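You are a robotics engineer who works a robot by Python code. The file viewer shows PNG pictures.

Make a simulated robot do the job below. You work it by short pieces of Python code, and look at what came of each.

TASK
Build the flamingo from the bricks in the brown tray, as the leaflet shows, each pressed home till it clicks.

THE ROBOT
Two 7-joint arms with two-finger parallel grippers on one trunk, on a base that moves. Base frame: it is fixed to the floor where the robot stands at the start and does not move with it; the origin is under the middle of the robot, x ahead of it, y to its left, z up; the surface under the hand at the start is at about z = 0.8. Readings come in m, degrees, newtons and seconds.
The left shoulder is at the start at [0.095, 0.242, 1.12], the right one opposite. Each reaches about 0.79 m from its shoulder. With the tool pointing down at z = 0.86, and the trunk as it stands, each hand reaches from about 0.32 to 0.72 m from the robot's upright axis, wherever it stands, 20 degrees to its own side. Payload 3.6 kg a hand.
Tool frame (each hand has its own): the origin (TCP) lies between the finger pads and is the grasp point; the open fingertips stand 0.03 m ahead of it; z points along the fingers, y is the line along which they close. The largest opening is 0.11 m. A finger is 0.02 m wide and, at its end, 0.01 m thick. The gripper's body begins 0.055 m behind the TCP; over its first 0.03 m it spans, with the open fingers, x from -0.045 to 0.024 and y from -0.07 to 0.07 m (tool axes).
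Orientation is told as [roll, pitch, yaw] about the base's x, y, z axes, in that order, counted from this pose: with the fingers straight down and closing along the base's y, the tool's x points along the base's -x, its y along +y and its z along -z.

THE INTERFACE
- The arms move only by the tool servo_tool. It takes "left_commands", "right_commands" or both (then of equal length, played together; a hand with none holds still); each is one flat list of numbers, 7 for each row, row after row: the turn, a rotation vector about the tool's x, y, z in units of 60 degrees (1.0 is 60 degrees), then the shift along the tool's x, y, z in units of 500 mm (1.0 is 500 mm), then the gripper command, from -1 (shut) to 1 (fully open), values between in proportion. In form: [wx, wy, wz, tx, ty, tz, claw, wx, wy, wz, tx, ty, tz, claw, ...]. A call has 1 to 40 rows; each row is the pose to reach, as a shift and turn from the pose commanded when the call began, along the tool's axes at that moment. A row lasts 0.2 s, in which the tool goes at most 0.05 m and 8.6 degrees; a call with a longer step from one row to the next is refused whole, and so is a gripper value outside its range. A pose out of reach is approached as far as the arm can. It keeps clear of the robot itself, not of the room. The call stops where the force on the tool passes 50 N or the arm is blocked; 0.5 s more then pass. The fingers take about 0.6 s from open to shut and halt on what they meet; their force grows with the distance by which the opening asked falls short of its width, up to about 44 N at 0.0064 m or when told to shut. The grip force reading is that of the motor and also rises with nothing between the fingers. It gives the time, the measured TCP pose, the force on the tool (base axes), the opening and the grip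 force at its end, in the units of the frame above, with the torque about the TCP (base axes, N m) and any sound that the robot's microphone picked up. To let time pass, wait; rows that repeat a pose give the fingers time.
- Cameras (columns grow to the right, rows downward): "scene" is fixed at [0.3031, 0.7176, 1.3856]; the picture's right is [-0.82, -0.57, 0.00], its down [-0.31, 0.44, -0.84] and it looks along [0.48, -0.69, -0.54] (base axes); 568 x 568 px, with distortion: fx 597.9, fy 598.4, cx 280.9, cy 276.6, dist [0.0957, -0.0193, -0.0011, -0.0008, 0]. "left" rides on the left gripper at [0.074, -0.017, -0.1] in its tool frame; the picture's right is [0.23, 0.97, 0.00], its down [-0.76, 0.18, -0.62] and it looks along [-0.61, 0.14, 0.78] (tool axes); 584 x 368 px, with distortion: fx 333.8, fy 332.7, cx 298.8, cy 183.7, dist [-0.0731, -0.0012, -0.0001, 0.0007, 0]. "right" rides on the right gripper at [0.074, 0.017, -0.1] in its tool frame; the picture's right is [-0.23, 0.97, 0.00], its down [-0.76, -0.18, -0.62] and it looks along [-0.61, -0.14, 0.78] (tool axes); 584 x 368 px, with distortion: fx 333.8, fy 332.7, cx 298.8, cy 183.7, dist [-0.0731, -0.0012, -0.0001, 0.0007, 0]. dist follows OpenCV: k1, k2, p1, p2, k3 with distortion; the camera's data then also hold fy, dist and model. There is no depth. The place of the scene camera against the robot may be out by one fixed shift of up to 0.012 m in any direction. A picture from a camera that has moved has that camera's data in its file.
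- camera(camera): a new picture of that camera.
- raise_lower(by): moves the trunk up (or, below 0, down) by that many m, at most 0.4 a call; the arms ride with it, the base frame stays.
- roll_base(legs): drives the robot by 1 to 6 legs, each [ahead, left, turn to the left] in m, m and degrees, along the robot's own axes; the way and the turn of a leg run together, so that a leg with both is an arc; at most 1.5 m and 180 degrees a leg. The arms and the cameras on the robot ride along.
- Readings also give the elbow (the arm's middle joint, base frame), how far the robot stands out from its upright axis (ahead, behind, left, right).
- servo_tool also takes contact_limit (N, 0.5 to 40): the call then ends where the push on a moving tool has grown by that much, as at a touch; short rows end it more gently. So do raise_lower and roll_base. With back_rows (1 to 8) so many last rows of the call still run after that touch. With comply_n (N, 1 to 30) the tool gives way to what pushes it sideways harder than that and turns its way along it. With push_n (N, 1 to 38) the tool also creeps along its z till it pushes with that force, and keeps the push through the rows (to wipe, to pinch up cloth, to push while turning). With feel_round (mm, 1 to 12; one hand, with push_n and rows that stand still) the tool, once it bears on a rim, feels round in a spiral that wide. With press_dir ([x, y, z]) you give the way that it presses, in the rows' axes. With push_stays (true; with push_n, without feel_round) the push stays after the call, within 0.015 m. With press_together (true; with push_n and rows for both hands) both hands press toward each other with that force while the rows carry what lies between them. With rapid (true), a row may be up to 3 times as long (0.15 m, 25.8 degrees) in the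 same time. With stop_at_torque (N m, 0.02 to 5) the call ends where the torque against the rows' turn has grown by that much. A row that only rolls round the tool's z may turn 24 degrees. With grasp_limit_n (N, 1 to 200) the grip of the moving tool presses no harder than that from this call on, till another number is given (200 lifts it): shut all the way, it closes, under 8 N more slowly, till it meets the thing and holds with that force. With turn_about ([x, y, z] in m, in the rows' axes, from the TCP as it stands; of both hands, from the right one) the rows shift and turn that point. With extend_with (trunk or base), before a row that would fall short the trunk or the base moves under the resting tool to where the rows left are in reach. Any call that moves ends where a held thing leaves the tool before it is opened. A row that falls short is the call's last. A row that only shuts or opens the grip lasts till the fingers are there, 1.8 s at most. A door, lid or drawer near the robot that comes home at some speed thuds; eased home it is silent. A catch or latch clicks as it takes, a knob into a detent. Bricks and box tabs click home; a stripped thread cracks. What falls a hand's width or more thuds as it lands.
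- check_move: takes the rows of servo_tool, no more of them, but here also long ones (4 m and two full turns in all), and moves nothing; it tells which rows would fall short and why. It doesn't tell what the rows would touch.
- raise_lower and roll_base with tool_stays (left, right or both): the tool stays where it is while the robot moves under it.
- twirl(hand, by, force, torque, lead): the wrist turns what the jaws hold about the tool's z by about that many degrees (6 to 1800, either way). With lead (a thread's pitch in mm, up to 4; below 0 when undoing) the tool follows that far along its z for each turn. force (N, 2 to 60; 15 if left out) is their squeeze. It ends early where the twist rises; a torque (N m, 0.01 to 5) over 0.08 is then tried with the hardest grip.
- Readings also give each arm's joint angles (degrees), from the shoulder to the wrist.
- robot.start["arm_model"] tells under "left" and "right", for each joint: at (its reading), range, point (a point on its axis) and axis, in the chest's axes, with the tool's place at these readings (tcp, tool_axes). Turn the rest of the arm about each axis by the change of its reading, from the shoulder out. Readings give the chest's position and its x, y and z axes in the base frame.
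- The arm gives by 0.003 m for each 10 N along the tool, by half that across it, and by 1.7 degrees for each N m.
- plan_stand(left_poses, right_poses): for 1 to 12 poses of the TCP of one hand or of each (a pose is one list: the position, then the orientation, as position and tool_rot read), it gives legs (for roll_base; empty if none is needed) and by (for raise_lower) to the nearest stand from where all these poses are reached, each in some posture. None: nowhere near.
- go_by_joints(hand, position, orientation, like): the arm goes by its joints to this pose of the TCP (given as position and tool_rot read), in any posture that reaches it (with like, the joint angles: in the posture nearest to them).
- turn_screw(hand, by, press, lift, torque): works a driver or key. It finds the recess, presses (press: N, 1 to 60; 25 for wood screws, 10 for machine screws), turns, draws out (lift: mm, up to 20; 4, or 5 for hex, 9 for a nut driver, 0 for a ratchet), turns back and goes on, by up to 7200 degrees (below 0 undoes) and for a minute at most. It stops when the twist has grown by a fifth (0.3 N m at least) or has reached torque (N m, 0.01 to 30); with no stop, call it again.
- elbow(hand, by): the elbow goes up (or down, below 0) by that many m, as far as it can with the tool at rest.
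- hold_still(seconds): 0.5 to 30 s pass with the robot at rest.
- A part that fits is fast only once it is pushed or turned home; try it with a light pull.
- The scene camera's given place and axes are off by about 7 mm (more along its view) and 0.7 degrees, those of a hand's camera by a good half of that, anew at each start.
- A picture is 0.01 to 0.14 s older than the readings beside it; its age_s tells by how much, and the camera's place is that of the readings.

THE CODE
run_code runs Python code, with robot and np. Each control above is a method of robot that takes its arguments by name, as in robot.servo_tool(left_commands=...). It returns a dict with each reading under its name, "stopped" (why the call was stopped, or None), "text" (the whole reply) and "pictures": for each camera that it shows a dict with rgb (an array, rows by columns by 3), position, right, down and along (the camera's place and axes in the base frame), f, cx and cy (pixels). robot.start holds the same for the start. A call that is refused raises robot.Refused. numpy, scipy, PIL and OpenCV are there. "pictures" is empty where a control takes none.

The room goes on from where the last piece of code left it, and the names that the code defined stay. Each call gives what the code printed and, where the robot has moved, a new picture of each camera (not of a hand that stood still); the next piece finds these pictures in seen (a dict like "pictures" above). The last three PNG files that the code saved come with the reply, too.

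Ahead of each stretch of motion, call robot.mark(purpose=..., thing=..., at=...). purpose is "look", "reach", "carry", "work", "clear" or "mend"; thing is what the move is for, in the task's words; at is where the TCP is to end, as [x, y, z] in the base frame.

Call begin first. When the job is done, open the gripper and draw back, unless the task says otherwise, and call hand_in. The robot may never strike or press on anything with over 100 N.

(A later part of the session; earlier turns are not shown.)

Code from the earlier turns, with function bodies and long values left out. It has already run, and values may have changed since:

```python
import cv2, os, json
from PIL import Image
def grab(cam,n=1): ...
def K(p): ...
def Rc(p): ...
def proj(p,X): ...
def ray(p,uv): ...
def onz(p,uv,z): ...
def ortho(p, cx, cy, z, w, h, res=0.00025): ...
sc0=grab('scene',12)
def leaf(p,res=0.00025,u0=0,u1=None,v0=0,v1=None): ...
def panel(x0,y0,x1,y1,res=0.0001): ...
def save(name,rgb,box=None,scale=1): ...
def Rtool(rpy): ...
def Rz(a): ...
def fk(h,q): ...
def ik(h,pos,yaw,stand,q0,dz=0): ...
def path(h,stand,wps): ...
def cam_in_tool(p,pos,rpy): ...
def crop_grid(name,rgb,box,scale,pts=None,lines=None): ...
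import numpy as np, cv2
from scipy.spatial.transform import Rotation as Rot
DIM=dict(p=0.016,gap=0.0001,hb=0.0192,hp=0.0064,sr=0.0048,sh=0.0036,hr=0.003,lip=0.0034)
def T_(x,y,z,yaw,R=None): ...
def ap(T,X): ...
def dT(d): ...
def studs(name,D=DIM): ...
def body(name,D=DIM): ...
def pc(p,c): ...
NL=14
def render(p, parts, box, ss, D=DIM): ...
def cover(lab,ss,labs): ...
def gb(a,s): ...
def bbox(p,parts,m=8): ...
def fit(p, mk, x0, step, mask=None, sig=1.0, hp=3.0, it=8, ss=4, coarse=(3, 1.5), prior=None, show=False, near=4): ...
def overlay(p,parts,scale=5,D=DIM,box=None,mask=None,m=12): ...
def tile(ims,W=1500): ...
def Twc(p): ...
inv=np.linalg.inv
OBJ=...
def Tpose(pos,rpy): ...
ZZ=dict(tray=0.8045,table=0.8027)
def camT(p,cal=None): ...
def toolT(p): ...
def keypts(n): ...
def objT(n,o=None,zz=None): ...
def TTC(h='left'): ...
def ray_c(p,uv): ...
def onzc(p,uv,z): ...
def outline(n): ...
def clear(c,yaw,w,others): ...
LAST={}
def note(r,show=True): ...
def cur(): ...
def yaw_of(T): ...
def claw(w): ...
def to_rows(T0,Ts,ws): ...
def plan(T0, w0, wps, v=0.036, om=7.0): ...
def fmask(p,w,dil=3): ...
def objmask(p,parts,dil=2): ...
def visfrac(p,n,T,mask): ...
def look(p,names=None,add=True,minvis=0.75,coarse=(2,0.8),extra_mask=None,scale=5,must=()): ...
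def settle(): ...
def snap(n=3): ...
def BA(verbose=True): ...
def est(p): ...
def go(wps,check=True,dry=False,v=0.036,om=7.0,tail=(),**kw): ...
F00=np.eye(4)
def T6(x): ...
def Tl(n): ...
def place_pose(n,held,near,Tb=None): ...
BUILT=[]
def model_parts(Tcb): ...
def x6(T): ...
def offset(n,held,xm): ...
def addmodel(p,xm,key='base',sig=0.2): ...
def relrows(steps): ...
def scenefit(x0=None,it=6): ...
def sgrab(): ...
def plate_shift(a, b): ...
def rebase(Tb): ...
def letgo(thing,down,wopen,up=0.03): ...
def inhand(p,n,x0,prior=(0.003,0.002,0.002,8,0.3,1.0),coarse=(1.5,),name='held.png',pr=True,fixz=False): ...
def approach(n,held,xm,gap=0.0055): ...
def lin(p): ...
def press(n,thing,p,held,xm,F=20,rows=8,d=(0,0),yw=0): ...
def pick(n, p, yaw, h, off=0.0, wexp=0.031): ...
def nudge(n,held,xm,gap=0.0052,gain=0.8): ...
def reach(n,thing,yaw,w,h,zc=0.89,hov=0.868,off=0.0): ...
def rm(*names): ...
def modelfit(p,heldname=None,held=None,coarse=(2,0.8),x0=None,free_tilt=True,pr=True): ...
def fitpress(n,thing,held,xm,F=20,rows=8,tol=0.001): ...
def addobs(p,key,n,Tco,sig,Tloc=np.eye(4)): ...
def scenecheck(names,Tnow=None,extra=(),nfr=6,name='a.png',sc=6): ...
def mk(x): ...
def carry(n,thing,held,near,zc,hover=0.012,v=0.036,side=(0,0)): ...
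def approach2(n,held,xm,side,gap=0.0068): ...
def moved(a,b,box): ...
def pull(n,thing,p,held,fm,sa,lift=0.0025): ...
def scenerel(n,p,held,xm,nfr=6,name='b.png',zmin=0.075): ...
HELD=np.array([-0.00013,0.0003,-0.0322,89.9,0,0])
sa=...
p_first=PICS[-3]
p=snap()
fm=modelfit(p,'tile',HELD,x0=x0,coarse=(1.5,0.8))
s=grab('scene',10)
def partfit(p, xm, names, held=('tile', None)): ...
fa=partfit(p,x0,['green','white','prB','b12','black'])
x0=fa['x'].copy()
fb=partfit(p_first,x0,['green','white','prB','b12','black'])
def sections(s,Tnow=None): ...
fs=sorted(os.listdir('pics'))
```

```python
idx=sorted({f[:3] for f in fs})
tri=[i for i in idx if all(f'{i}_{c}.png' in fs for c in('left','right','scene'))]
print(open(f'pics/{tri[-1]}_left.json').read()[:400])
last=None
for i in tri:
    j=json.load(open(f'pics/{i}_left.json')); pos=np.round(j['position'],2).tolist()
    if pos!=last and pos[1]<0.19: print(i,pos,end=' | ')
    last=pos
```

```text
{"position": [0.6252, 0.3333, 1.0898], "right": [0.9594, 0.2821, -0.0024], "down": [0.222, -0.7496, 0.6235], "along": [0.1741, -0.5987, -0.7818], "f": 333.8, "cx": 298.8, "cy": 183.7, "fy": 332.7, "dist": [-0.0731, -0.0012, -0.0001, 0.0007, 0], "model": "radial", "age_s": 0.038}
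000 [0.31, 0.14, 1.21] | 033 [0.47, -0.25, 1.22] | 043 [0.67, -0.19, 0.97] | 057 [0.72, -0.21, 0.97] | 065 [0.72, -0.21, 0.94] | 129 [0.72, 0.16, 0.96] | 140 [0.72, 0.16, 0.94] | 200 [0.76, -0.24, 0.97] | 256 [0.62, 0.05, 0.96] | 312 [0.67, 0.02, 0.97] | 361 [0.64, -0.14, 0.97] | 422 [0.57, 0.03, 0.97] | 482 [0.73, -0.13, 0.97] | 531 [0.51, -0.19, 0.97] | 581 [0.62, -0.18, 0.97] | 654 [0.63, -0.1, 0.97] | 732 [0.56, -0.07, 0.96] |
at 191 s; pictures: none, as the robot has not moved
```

```python
keepB=list(BUILT); keepO=list(OBJ['base']); print(keepB)
def sections(s,top=None):
    Cs=inv(camT(s)); mk=lambda x:(model_parts(Cs@T_(x[0],x[1],ZZ['table'],x[2])),DIM)
    f=fit(s,mk,OBJ['base'],[3e-4,3e-4,0.3],sig=0.6,coarse=(3,1.5),ss=3,it=4); xb=f['x']
    parts=mk(xb)[0]; lab=render(s,parts,np.array([0,0,568,568]),1); who=(lab.astype(int)-1)//NL; names=[n for n,_ in parts]
    out={}
    for key,grp in (('base',['base','green']),('leg',['orA','orB']),('body',['p26','b24']),('white',['white','b22']),('neck+head',['prA','prB','b12','black'])):
        ids=[names.index(g) for g in grp if g in names]
        if not ids: continue
        m=np.isin(who,ids)&(lab>0); oth=(lab>0)&~m
        m=(cv2.dilate(m.astype(np.uint8),np.ones((5,5),np.uint8))>0)
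        if key=='base': m&=~(cv2.dilate(oth.astype(np.uint8),np.ones((3,3),np.uint8))>0)
        x0=out['base'] if out else xb
        f=fit(s,mk,x0,[3e-4,3e-4,0.3],mask=m,sig=0.6,coarse=(0.8,),ss=5,it=6,prior=[0.005,0.005,2 if not out else 0.01]); out[key]=f['x']
    print(out['base'].round(4),{k:np.round((v-out['base'])[:2]*1e3,2).tolist() for k,v in out.items() if k!='base'})
try:
    for i,n in (('256',3),('312',4),('361',5),('422',6),('482',7),('531',8),('581',9),('654',10),('732',11)):
        BUILT[:]=keepB[:n]; s_=dict(sc0,rgb=np.array(Image.open(f'pics/{i}_scene.png').convert('RGB')).astype(np.float32)); print(BUILT[-1],end=' '); sections(s_)
finally: BUILT[:]=keepB
```

```text
['orB', 'green', 'orA', 'p26', 'b24', 'b22', 'white', 'prA', 'prB', 'b12', 'black']
orA [  0.6432   0.2791 -86.2178] {'leg': [0.15, -0.19]}
p26 [  0.6437   0.2795 -85.9796] {'leg': [0.25, -0.28], 'body': [0.29, -0.25]}
b24 [  0.6445   0.2788 -85.8505] {'leg': [-0.05, 0.17], 'body': [0.02, -0.12]}
b22 [  0.6443   0.2801 -85.9365] {'leg': [0.4, -0.21], 'body': [0.46, -0.64], 'white': [0.53, -0.73]}
white [  0.6446   0.2792 -85.6725] {'leg': [0.37, 0.3], 'body': [0.1, -0.15], 'white': [0.43, -0.6]}
prA [  0.6452   0.2798 -85.6927] {'leg': [0.22, -0.15], 'body': [0.23, -0.84], 'white': [0.34, -1.29], 'neck+head': [0.09, -1.17]}
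prB [  0.6451   0.2797 -85.9436] {'leg': [0.41, -0.09], 'body': [0.4, -0.73], 'white': [0.65, -1.3], 'neck+head': [0.52, -1.33]}
b12 [  0.6455   0.2795 -86.2625] {'leg': [0.62, -0.01], 'body': [0.44, -0.88], 'white': [0.66, -1.55], 'neck+head': [0.78, -1.42]}
black [  0.6461   0.2792 -86.6492] {'leg': [0.55, -0.16], 'body': [0.33, -1.31], 'white': [0.57, -2.0], 'neck+head': [0.39, -2.05]}
at 191 s; pictures: none, as the robot has not moved
```

```python
def wholefit(p,x0,held=True,coarse=(1.5,0.8)):
    Cj=inv(TTC())@F00; m=p['mask'].copy()
    if held: m&=objmask(p,[('tile',Cj@T6(HELD))],3)
    mk=lambda x:(model_parts(Cj@T6(x)),DIM)
    f=fit(p,mk,x0,[1.2e-4,1.2e-4,1.5e-4,0.1,0.1,0.1],mask=m,sig=1.05,coarse=coarse,prior=(0.004,0.004,0.003,2,0.5,0.5),near=3,ss=3,it=7)
    print('whole',np.round(f['x'][:3]*1e3,2),np.round(f['x'][3:],2),'q',round(f['q'],2)); f['m']=m; f['im']=overlay(p,mk(f['x'])[0],5,mask=m,m=4); return f
def handrows(Hs,ws):
    rows=[]
    for H,w in zip(Hs,ws):
        D=F00@H@F00; rows+=list(Rot.from_matrix(D[:3,:3]).as_rotvec(degrees=True)/60)+list(D[:3,3]/0.5)+[claw(w)]
    return [float(v) for v in rows]
def part(H,k):
    return dT(np.r_[H[:3,3]*k,Rot.from_matrix(H[:3,:3]).as_rotvec()*k])
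xm=fa['x']; W=T6(xm)@Tl('tile'); w6=x6(W); w6[4:]=0.45,1.0; w6[0]+=0.0001
H=T6(w6)@T_(0,0,0.0068,90)@inv(T6(HELD)); print(x6(H))
robot.mark(purpose='mend',thing='pink tile',at=[float(v) for v in (toolT(p)@F00@T6(w6)@T_(0,0,0,90)@inv(T6(HELD)))[:3,3]])
r=note(robot.servo_tool(left_commands=handrows([part(H,0.6),H],[0,0])))
p=snap(); fa=wholefit(p,x6(inv(H)@T6(xm))); offset('tile',HELD,fa['x'])
s=grab('scene',6); s['cam']='scene'
save('a.png',tile([fa['im'],crop_grid(None,p['rgb'],(260,70,370,130),9),crop_grid(None,s['rgb'],(250,305,315,365),12)],2000))
```

```text
[ 0.00076454 -0.00180482 -0.00579442  0.27290083  0.45174477  0.99921309]
t 191.3 [0.6436, 0.2594, 0.9842] [0.5, 0.8, -86.3] F [-0.2, -0.4, 0.7] M [-0.01, -0.02, 0.01] w 0.0306 44.1 stopped None ["left joints allow a turn about the tool's z of: [160.0, -260.0]"]
whole [ -17.03    0.73 -185.8 ] [-0.37  0.21  0.25] q 0.23
target minus held (hand frame) mm [-0.25 -0.23 -6.47] yaw -0.27 tilt held [0. 0.] tilt model [0.21 0.25]
at 191 s; pictures: scene, left, a.png
```

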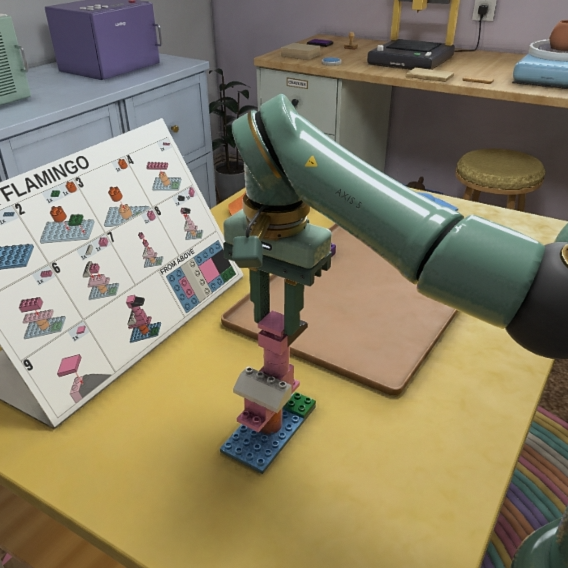

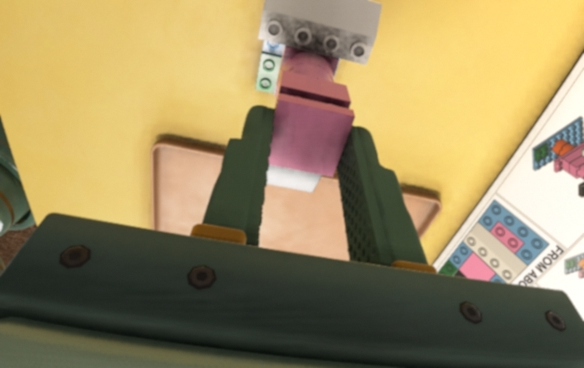

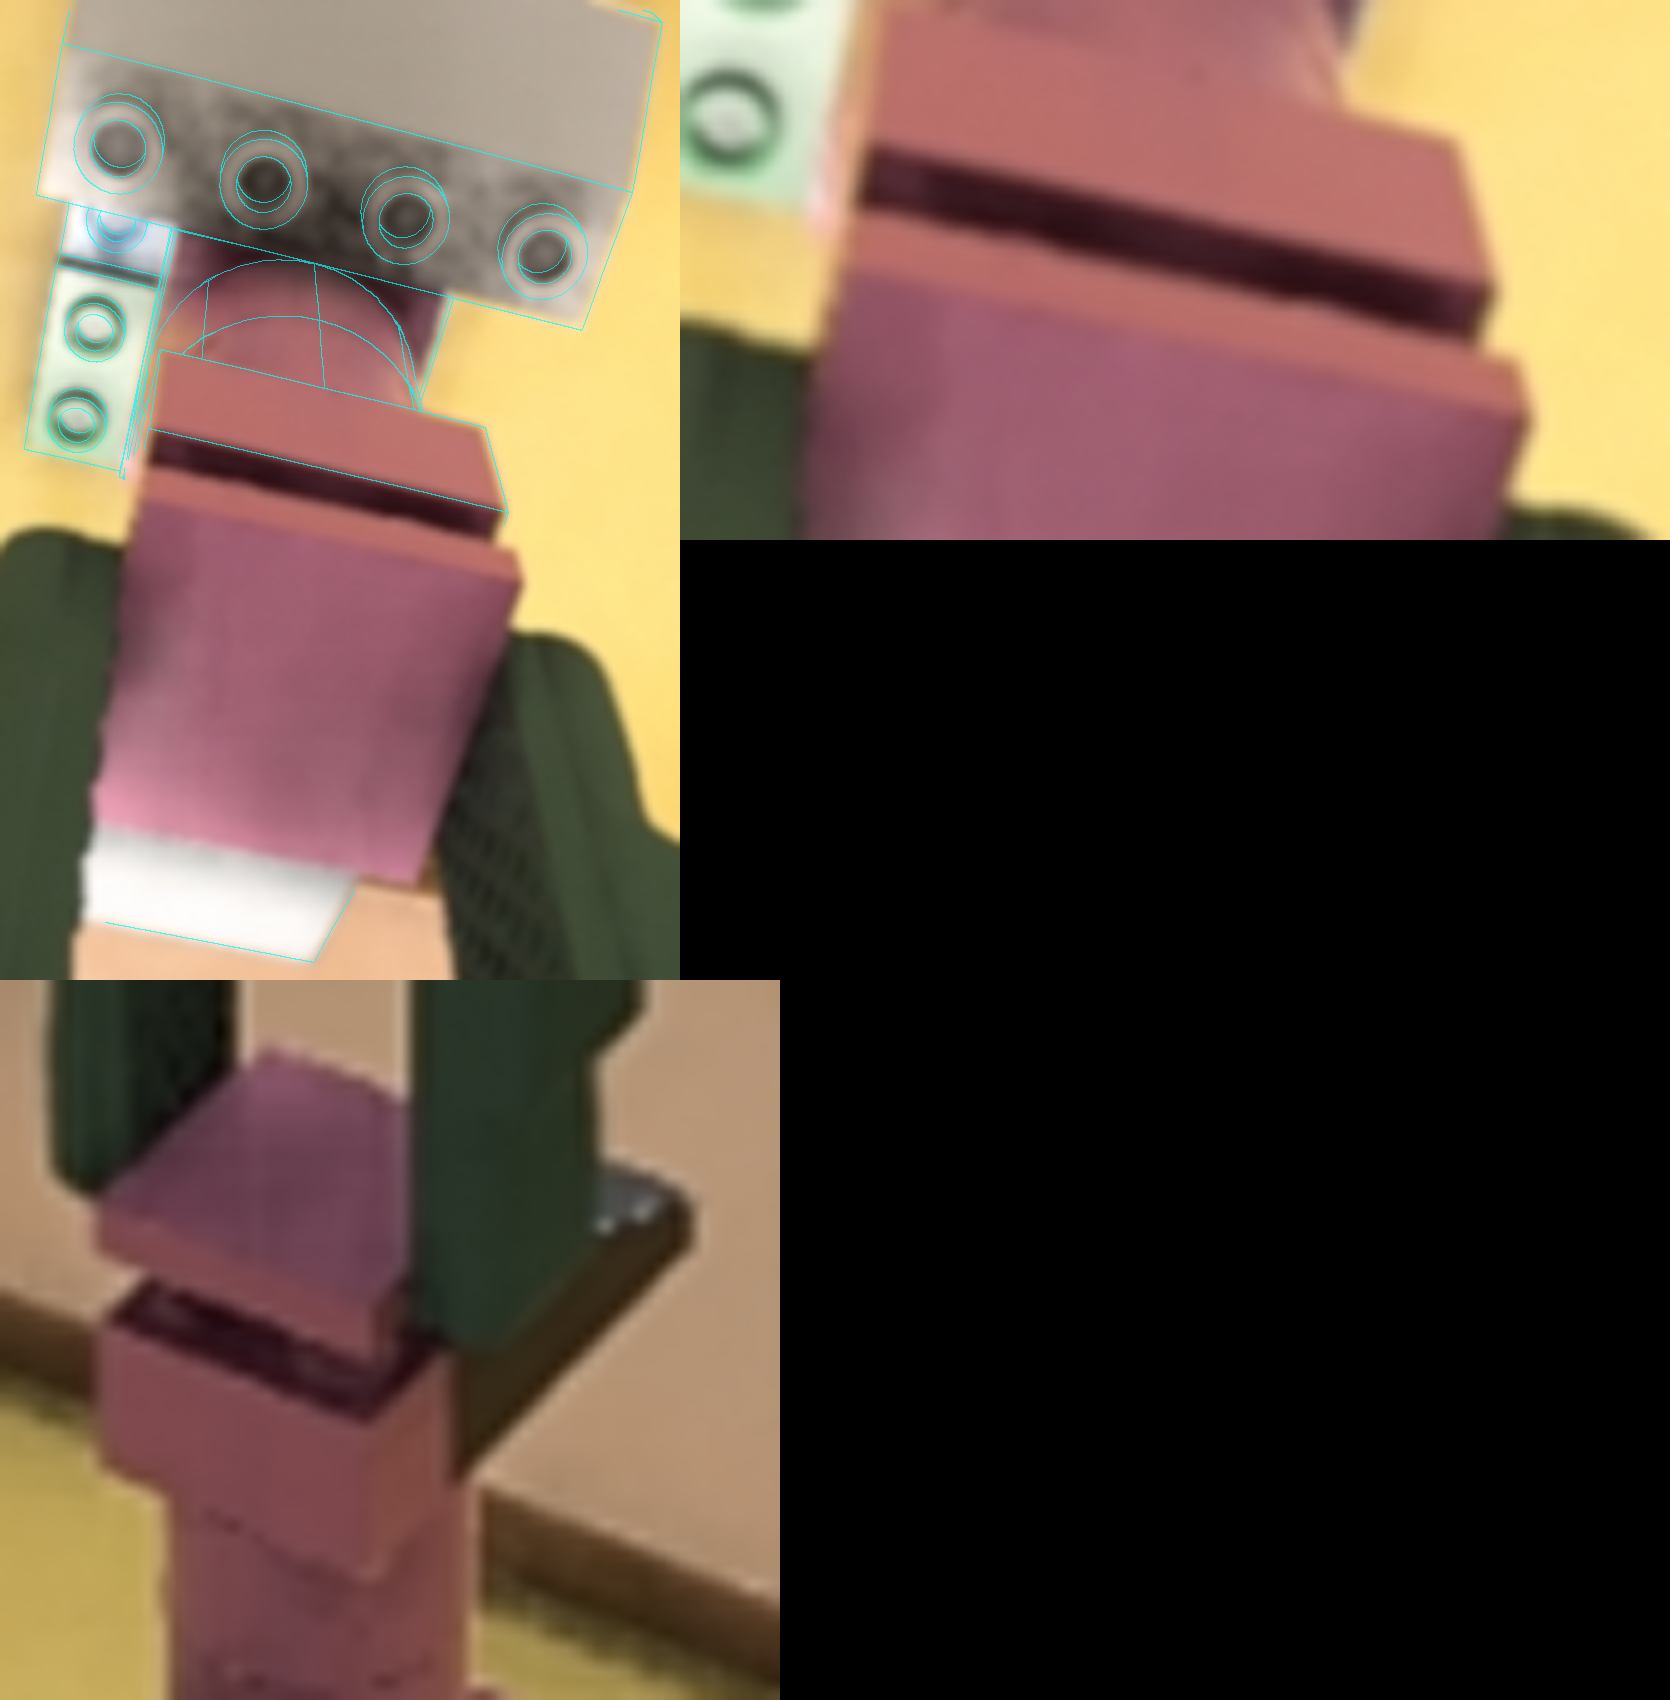

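```python
r=note(robot.servo_tool(left_commands=relrows([(-0.0004,-0.0001,0,-0.1,0)]*6),push_n=8))
x0=fa['x'].copy(); x0[2]+=0.003
p=snap(); fa=wholefit(p,x0); offset('tile',HELD,fa['x'])
s=grab('scene',6); s['cam']='scene'
save('a.png',tile([crop_grid(None,p['rgb'],(255,50,375,200),6),crop_grid(None,s['rgb'],(245,305,320,380),12)],2000))
```

```text
t 192.6 [0.6447, 0.2578, 0.9813] [0.6, 0.9, -86.2] F [1.2, -0.9, 8.7] M [-0.1, -0.11, -0.02] w 0.0306 43.7 stopped None ['left_mean force: [0.37, -0.73, 6.5]', "left joints allow a turn about the tool's z of: [160.0, -260.0]"]
whole [ -17.16   -0.11 -182.41] [-0.47 -0.16  0.54] q 0.26
target minus held (hand frame) mm [ 0.36 -0.14 -3.17] yaw -0.37 tilt held [0. 0.] tilt model [-0.16  0.54]
at 193 s; pictures: scene, left, a.png
```

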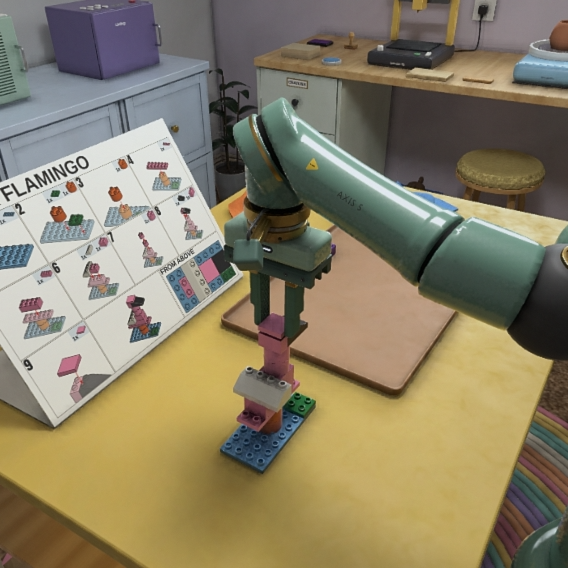

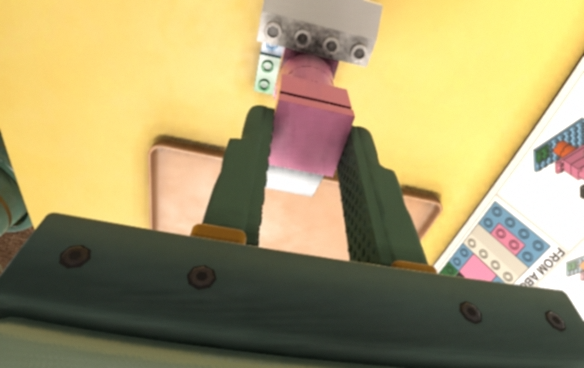

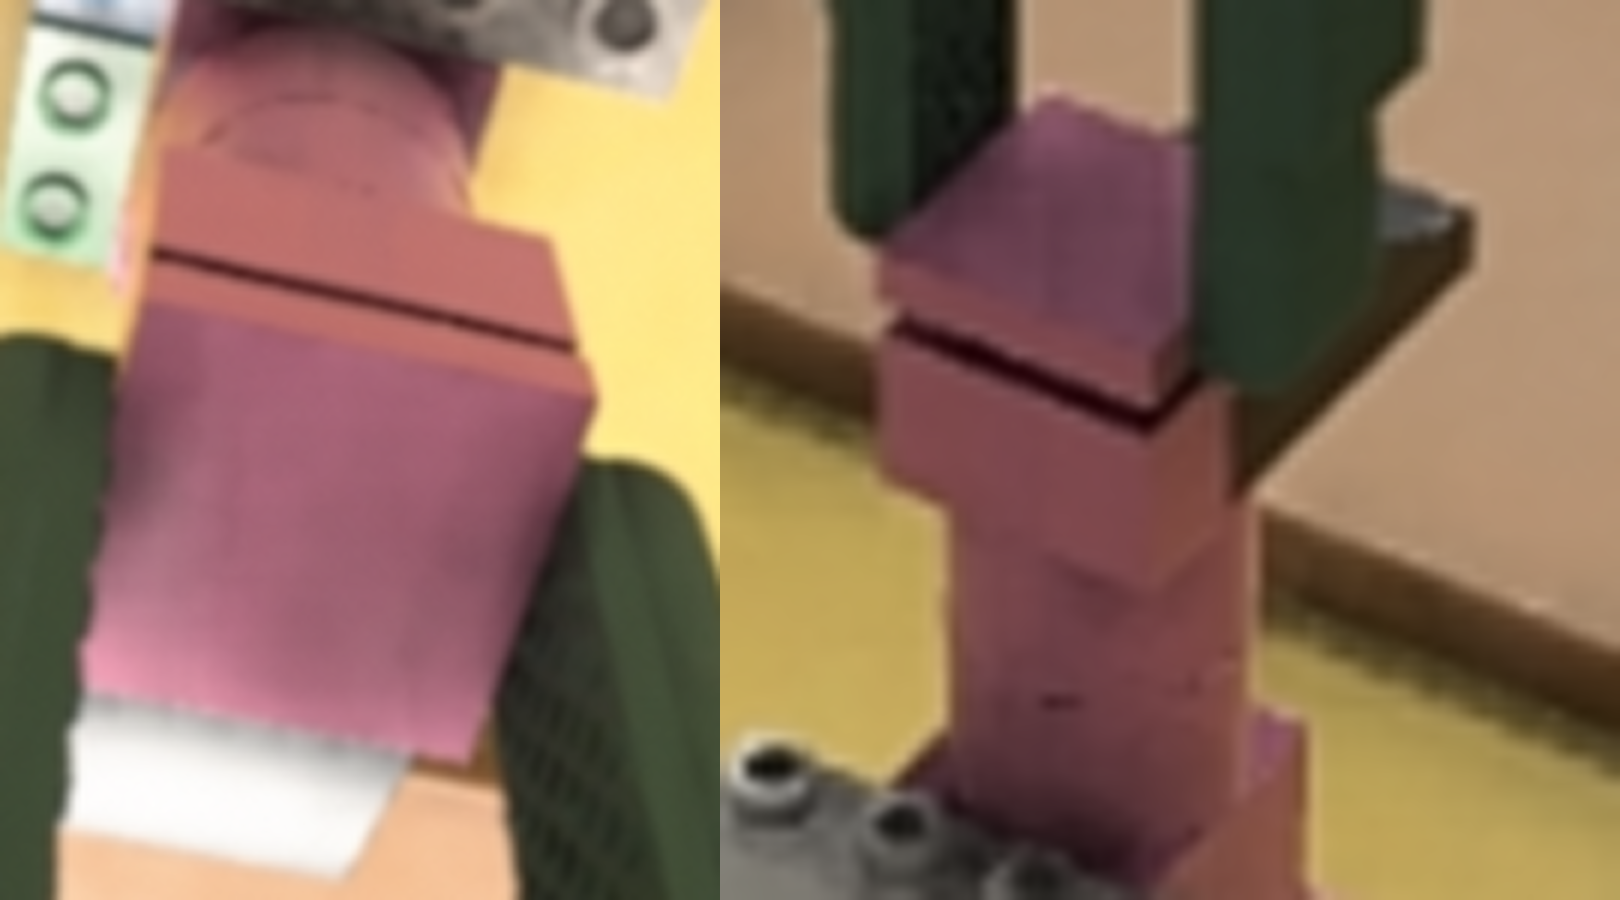

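```python
c=toolT(p)[:3,3]
robot.mark(purpose='work',thing='pink tile',at=[float(c[0]),float(c[1]),float(c[2]-0.003)])
r=note(robot.servo_tool(left_commands=relrows([(-0.0003,0.0001,0,-0.1,0)]+[(-0.0006,0.0002,0,-0.1,0)]*7),push_n=16))
x0=fa['x'].copy(); x0[2]+=0.0025
p=snap(); fa=wholefit(p,x0); offset('tile',HELD,fa['x'])
s=grab('scene',6); s['cam']='scene'
save('a.png',tile([crop_grid(None,p['rgb'],(255,50,375,200),6),crop_grid(None,s['rgb'],(245,305,320,380),12)],2000))
```

```text
t 194.4 [0.6447, 0.2575, 0.9811] [0.7, 0.5, -86.3] F [0.4, -2.6, 15.9] M [-0.22, -0.12, 0.04] w 0.0306 44.0 stopped None ['left_mean force: [0.26, -2.2, 15.84]', "left joints allow a turn about the tool's z of: [160.0, -260.0]", 'heard: pop']
whole [ -18.16   -0.56 -182.34] [-0.56 -0.33  0.82] q 0.28
target minus held (hand frame) mm [ 0.08 -0.18 -3.19] yaw -0.46 tilt held [0. 0.] tilt model [-0.33  0.82]
at 194 s; pictures: scene, a.png
```

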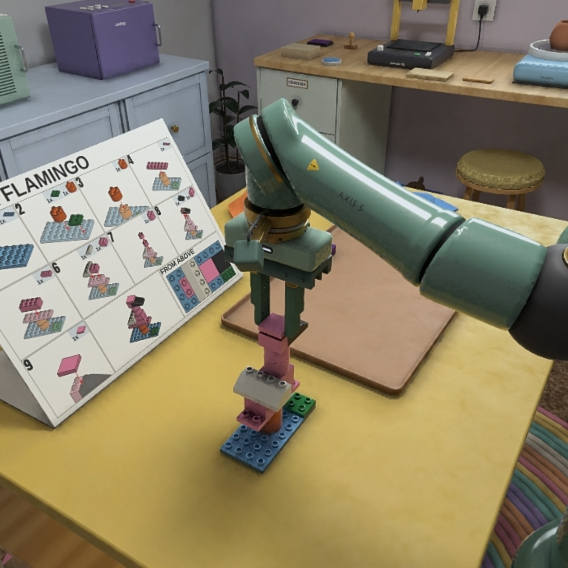

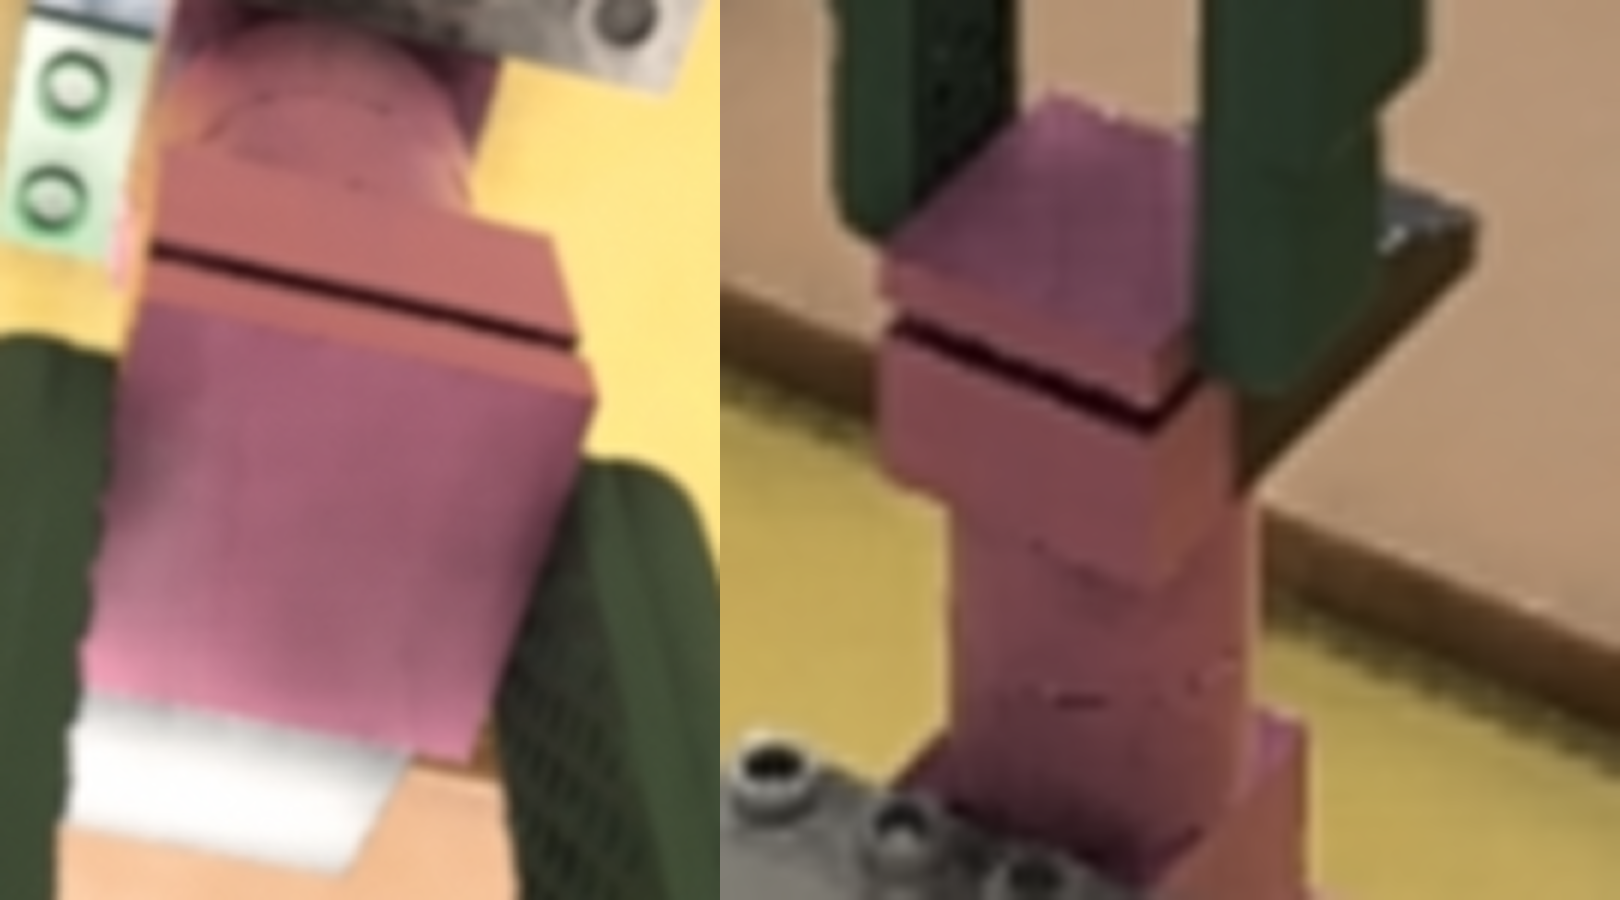

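```python
s=grab('scene',10); s['cam']='scene'; s_load=s
ref=dict(sc0,rgb=np.array(Image.open('pics/732_scene.png').convert('RGB')).astype(np.float32))
boxes=dict(base=(222,436,285,472),green=(290,394,318,418),leg=(264,412,284,436),p26end=(238,410,268,432),white=(234,372,292,410),neck=(260,352,294,374),b12=(256,337,286,352))
for k,bx in boxes.items(): print(k,moved(ref,s,bx),moved(ref,sa,bx))
save('a.png',np.hstack([crop_grid(None,q['rgb'],(228,305,322,445),9) for q in (ref,s)]))
```

```text
base (array([-0.14,  0.25], dtype=float32), 0.899) (array([-0.12,  0.24], dtype=float32), 0.896)
green (array([-0.07, -0.01], dtype=float32), 0.993) (array([-0.06,  0.03], dtype=float32), 0.992)
leg (array([ 0.05, -0.01], dtype=float32), 0.97) (array([0.11, 0.23], dtype=float32), 0.969)
p26end (array([-0.25,  0.39], dtype=float32), 0.65) (array([-0.16,  0.81], dtype=float32), 0.675)
white (array([ 0.56, -0.23], dtype=float32), 0.649) (array([0.61, 0.51], dtype=float32), 0.645)
neck (array([ 0.76, -0.59], dtype=float32), 0.908) (array([ 0.67, -0.23], dtype=float32), 0.916)
Traceback (most recent call last):
  File "code94", line 5, in <module>
    for k,bx in boxes.items(): print(k,moved(ref,s,bx),moved(ref,sa,bx))
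                                       ~~~~~^^^^^^^^^^
  File "code59", line 4, in moved
    Wm=np.eye(2,3,dtype=np.float32); cc,Wm=cv2.findTransformECC(g(a),g(b),Wm,cv2.MOTION_TRANSLATION,(3,50,1e-5),None,3)
                                           ~~~~~~~~~~~~~~~~~~~~^^^^^^^^^^^^^^^^^^^^^^^^^^^^^^^^^^^^^^^^^^^^^^^^^^^^^^^^
cv2.error: OpenCV(4.12.0) /io/opencv/modules/video/src/ecc.cpp:589: error: (-7:Iterations do not converge) The algorithm stopped before its convergence. The correlation is going to be minimized. Images may be uncorrelated or non-overlapped in function 'findTransformECC'
at 194 s; pictures: none, as the robot has not moved
```

```python
import inspect
s=sgrab(); p=snap()
Cs=inv(camT(s))
parts=model_parts(Cs@objT('base'))
box=tuple(bbox(s,parts,25)); print(box)
save('a.png',tile([crop_grid(None,ref['rgb'] if isinstance(ref,dict) else ref,box,6),crop_grid(None,s['rgb'],box,6)],2000))
save('b.png',crop_grid(None,p['rgb'],(0,0,584,368),3))
import os; print(sorted(os.listdir('.'))[:80]); print(sorted(os.listdir('pics'))[-40:])
print(DIM)
```

```text
(np.int64(195), np.int64(289), np.int64(343), np.int64(498))
['.link', '.mark', '.new', '.shown', 'a.png', 'b.png', 'c.png', 'fitlib.py', 'l0.png', 'leaf.png', 'leafr.png', 'now.json', 'p1.png', 'p2.png', 'p3.png', 'p4.png', 'p5.png', 'pics', 'printed.txt', 'r0.png', 'top.png', 'tray.png']
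['850_right.json', '850_right.png', '850_scene.json', '850_scene.png', '851_scene.json', '851_scene.png', '852_scene.json', '852_scene.png', '853_scene.json', '853_scene.png', '854_scene.json', '854_scene.png', '855_scene.json', '855_scene.png', '856_scene.json', '856_scene.png', '857_scene.json', '857_scene.png', '858_scene.json', '858_scene.png', '859_scene.json', '859_scene.png', '860_scene.json', '860_scene.png', '861_scene.json', '861_scene.png', '862_scene.json', '862_scene.png', '863_scene.json', '863_scene.png', '864_left.json', '864_left.png', '865_left.json', '865_left.png', '866_left.json', '866_left.png', '867_left.json', '867_left.png', '868_left.json', '868_left.png']
{'p': 0.016, 'gap': 0.0001, 'hb': 0.0192, 'hp': 0.0064, 'sr': 0.0047, 'sh': 0.004, 'hr': 0.0029, 'lip': 0.0062}
at 194 s; pictures: a.png, b.png
```

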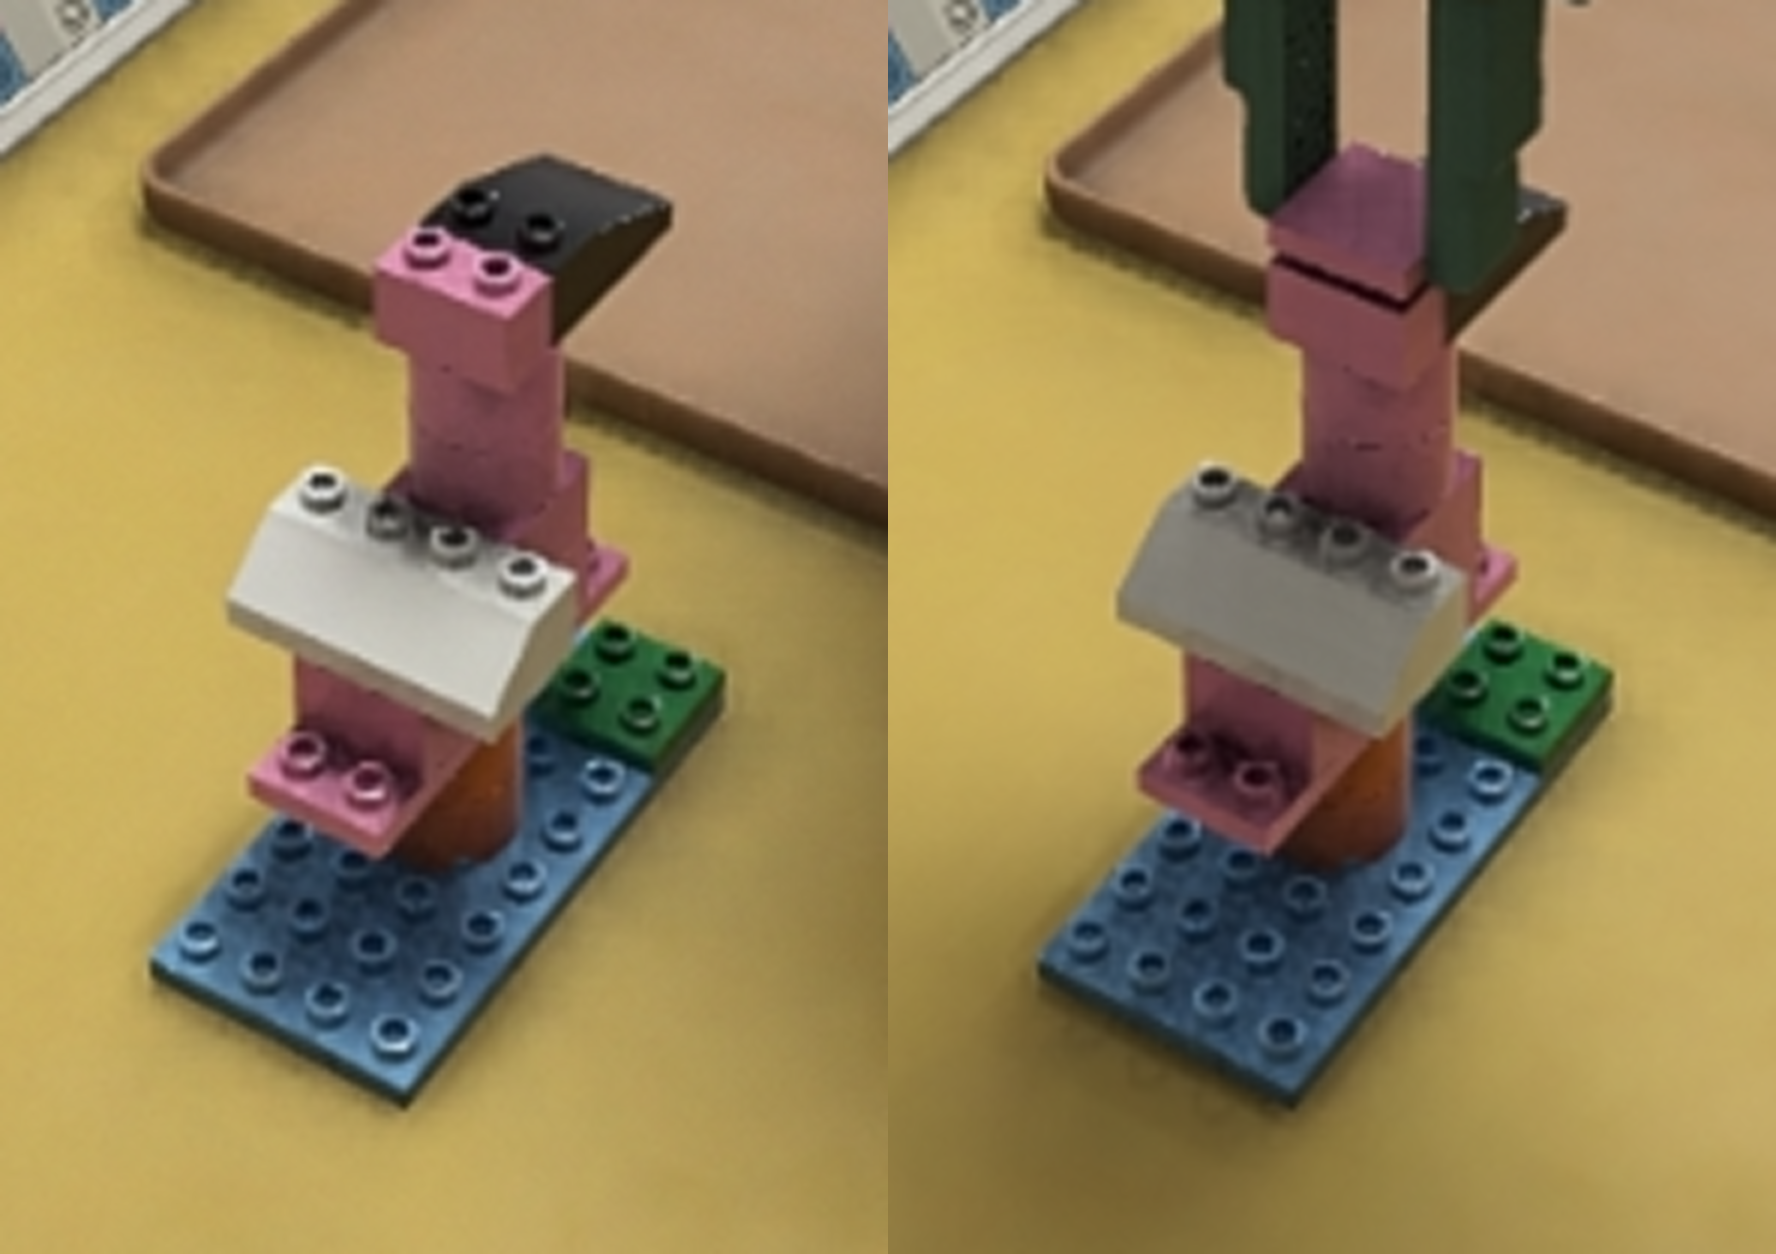

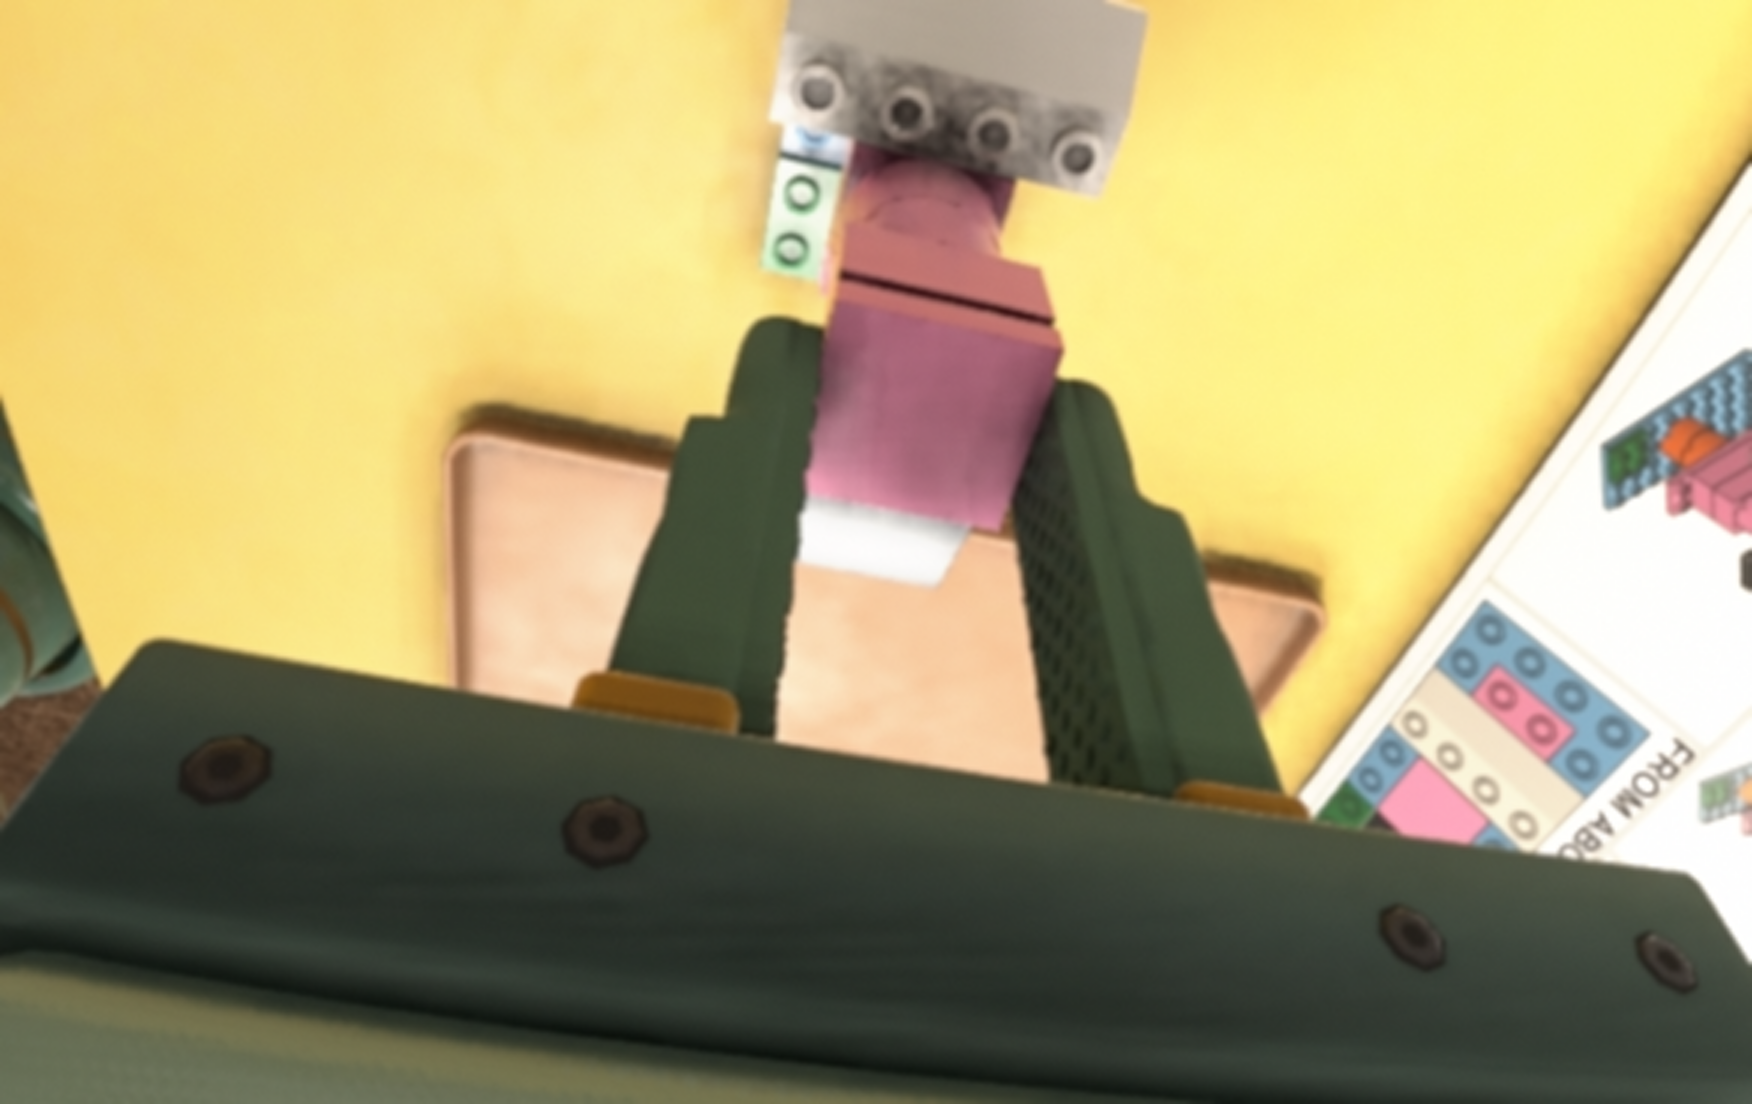

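```python
import json,glob
print(LAST['text'])
fs=sorted(glob.glob('pics/*.json'),key=lambda f:int(os.path.basename(f).split('_')[0]))
print(json.load(open(fs[-1])))
prev=None
for f in fs:
    i=int(os.path.basename(f).split('_')[0])
    if i<640: continue
    j=json.load(open(f)); cam=os.path.basename(f).split('_')[1][:-5]
    key=(cam,tuple(np.round(j.get('position',[0,0,0]),4)) if cam=='left' else 0)
    if key!=prev: print(i,cam,key[1] if cam=='left' else '',j.get('t',''),end=' | ')
    prev=key
```

```text
t: 194.4
left_position: [0.6447, 0.2575, 0.9811]
left_tool_rot: [0.7, 0.5, -86.3]
left_ft_force: [0.4, -2.6, 15.9]
left_mean force: [0.26, -2.2, 15.84]
left_wrist_torque: [-0.22, -0.12, 0.04]
left_grip_width: 0.0306
left_grip_force: 44.0
left_joint angles: [113.1, 121.0, -85.7, 98.6, 133.1, -130.5, -32.4]
left_elbow: [0.3621, 0.2611, 1.0949]
right_position: [0.4113, -0.6381, 1.1485]
right_tool_rot: [-0.1, -0.3, -29.8]
right_ft_force: [-0.4, -0.3, 0.2]
right_mean force: [0.05, 0.03, -0.25]
right_wrist_torque: [0.01, 0.02, -0.02]
right_grip_width: 0.1101
right_grip_force: 0.1
right_joint angles: [140.3, 47.5, -99.1, 103.7, -106.8, 128.6, -168.7]
right_elbow: [0.1562, -0.7417, 1.2571]
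left joints allow a turn about the tool's z of: [160.0, -260.0]
trunk travel left (down, up): [-0.237, 0.526]
robot x, y, heading: [0.1363, -0.2133, -29.8]
stands out: [0.507, 0.328, 0.736, 0.523]
chest position: [0.1988, -0.2509, 1.1276]
chest axes: [[0.8485, -0.4852, -0.211], [0.4967, 0.8679, 0.0015], [0.1825, -0.1061, 0.9775]]
heard: pop
{'position': [0.6214, 0.33, 1.0809], 'right': [0.9571, 0.2895, 0.0167], 'down': [0.2175, -0.7549, 0.6188], 'along': [0.1917, -0.5886, -0.7853], 'f': 333.8, 'cx': 298.8, 'cy': 183.7, 'fy': 332.7, 'dist': [-0.0731, -0.0012, -0.0001, 0.0007, 0], 'model': 'radial', 'age_s': 0.021}
640 left (np.float64(0.6247), np.float64(0.3424), np.float64(1.0652))  | 643 scene   | 649 left (np.float64(0.6307), np.float64(-0.1027), np.float64(0.9678))  | 654 scene   | 654 right   | 654 left (np.float64(0.6307), np.float64(-0.1027), np.float64(0.9678))  | 657 left (np.float64(0.6293), np.float64(-0.1027), np.float64(0.9412))  | 664 left (np.float64(0.623), np.float64(0.324), np.float64(1.0932))  | 669 right   | 669 left (np.float64(0.623), np.float64(0.324), np.float64(1.0932))  | 669 scene   | 677 left (np.float64(0.6242), np.float64(0.3206), np.float64(1.0704))  | 682 scene   | 688 left (np.float64(0.6242), np.float64(0.3206), np.float64(1.0704))  | 688 right   | 690 left (np.float64(0.6261), np.float64(0.324), np.float64(1.0676))  | 696 left (np.float64(0.6241), np.float64(0.3216), np.float64(1.0653))  | 701 scene   | 704 left (np.float64(0.6241), np.float64(0.3216), np.float64(1.0653))  | 704 scene   | 704 right   | 706 left (np.float64(0.6255), np.float64(0.3246), np.float64(1.0666))  | 711 scene   | 714 right   | 714 left (np.float64(0.6255), np.float64(0.3246), np.float64(1.0666))  | 714 scene   | 716 left (np.float64(0.6245), np.float64(0.3207), np.float64(1.0638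))  | 721 right   | 721 scene   | 723 left (np.float64(0.6248), np.float64(0.3214), np.float64(1.0947))  | 727 left (np.float64(0.5571), np.float64(-0.0676), np.float64(0.9607))  | 732 right   | 732 left (np.float64(0.5571), np.float64(-0.0676), np.float64(0.9607))  | 732 scene   | 735 left (np.float64(0.5595), np.float64(-0.069), np.float64(0.9337))  | 742 left (np.float64(0.6242), np.float64(0.3339), np.float64(1.091))  | 747 scene   | 753 left (np.float64(0.6242), np.float64(0.3339), np.float64(1.091))  | 753 scene   | 753 right   | 754 scene   | 764 left (np.float64(0.626), np.float64(0.3333), np.float64(1.0861))  | 770 left (np.float64(0.6239), np.float64(0.3321), np.float64(1.0813))  | 775 scene   | 778 left (np.float64(0.6239), np.float64(0.3321), np.float64(1.0813))  | 778 scene   | 778 right   | 779 scene   | 790 left (np.float64(0.6252), np.float64(0.3333), np.float64(1.0898))  | 795 scene   | 811 left (np.float64(0.6252), np.float64(0.3333), np.float64(1.0898))  | 811 right   | 811 scene   | 813 left (np.float64(0.6218), np.float64(0.3312), np.float64(1.0845))  | 818 scene   | 824 left (np.float64(0.6218), np.float64(0.3312), np.float64(1.0845))  | 824 right   | 824 scene   | 826 left (np.float64(0.6226), np.float64(0.3306), np.float64(1.083))  | 831 scene   | 837 right   | 837 left (np.float64(0.6226), np.float64(0.3306), np.float64(1.083))  | 839 left (np.float64(0.6214), np.float64(0.33), np.float64(1.0809))  | 844 scene   | 850 right   | 850 scene   | 850 left (np.float64(0.6214), np.float64(0.33), np.float64(1.0809))  | 851 scene   | 864 left (np.float64(0.6214), np.float64(0.33), np.float64(1.0809))  |
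at 194 s; pictures: none, as the robot has not moved
```

```python
def load(cam,a,b):
    ims=[];j=None
    for i in range(a,b+1):
        f=f'pics/{i}_{cam}.png'
        if os.path.exists(f):
            ims.append(np.asarray(Image.open(f).convert('RGB')).astype(np.float32)); j=json.load(open(f[:-3]+'json'))
    j=dict(j); j['rgb']=np.mean(ims,0); j['n']=len(ims); j['cam']=cam
    for k in ('position','right','down','along'): j[k]=np.array(j[k])
    return j
HL={'hover':load('left',742,753),'low':load('left',764,769),'a1':load('left',770,778),'lift':load('left',790,811),'re':load('left',813,824),'8N':load('left',826,837),'16N':load('left',839,868)}
HS={'ref':load('scene',732,732),'hover':load('scene',747,763),'a1':load('scene',775,789),'lift':load('scene',795,812),'re':load('scene',818,825),'8N':load('scene',831,838),'16N':load('scene',844,863)}
print({k:v['n'] for k,v in HL.items()},{k:v['n'] for k,v in HS.items()})
def lab(im,t): im=im.copy(); cv2.putText(im,t,(5,25),0,0.9,(255,255,255),2); return im
save('a.png',tile([lab(crop_grid(None,HL[k]['rgb'],(250,20,375,200),4),k) for k in ['low','a1','lift','re','8N','16N']],1520))
save('b.png',tile([lab(crop_grid(None,HS[k]['rgb'],(250,305,315,385),8),k) for k in ['hover','a1','lift','re','8N','16N']],1600))
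```

```text
{'hover': 6, 'low': 5, 'a1': 6, 'lift': 6, 're': 6, '8N': 6, '16N': 11} {'ref': 1, 'hover': 16, 'a1': 14, 'lift': 17, 're': 7, '8N': 7, '16N': 20}
at 194 s; pictures: a.png, b.png
```

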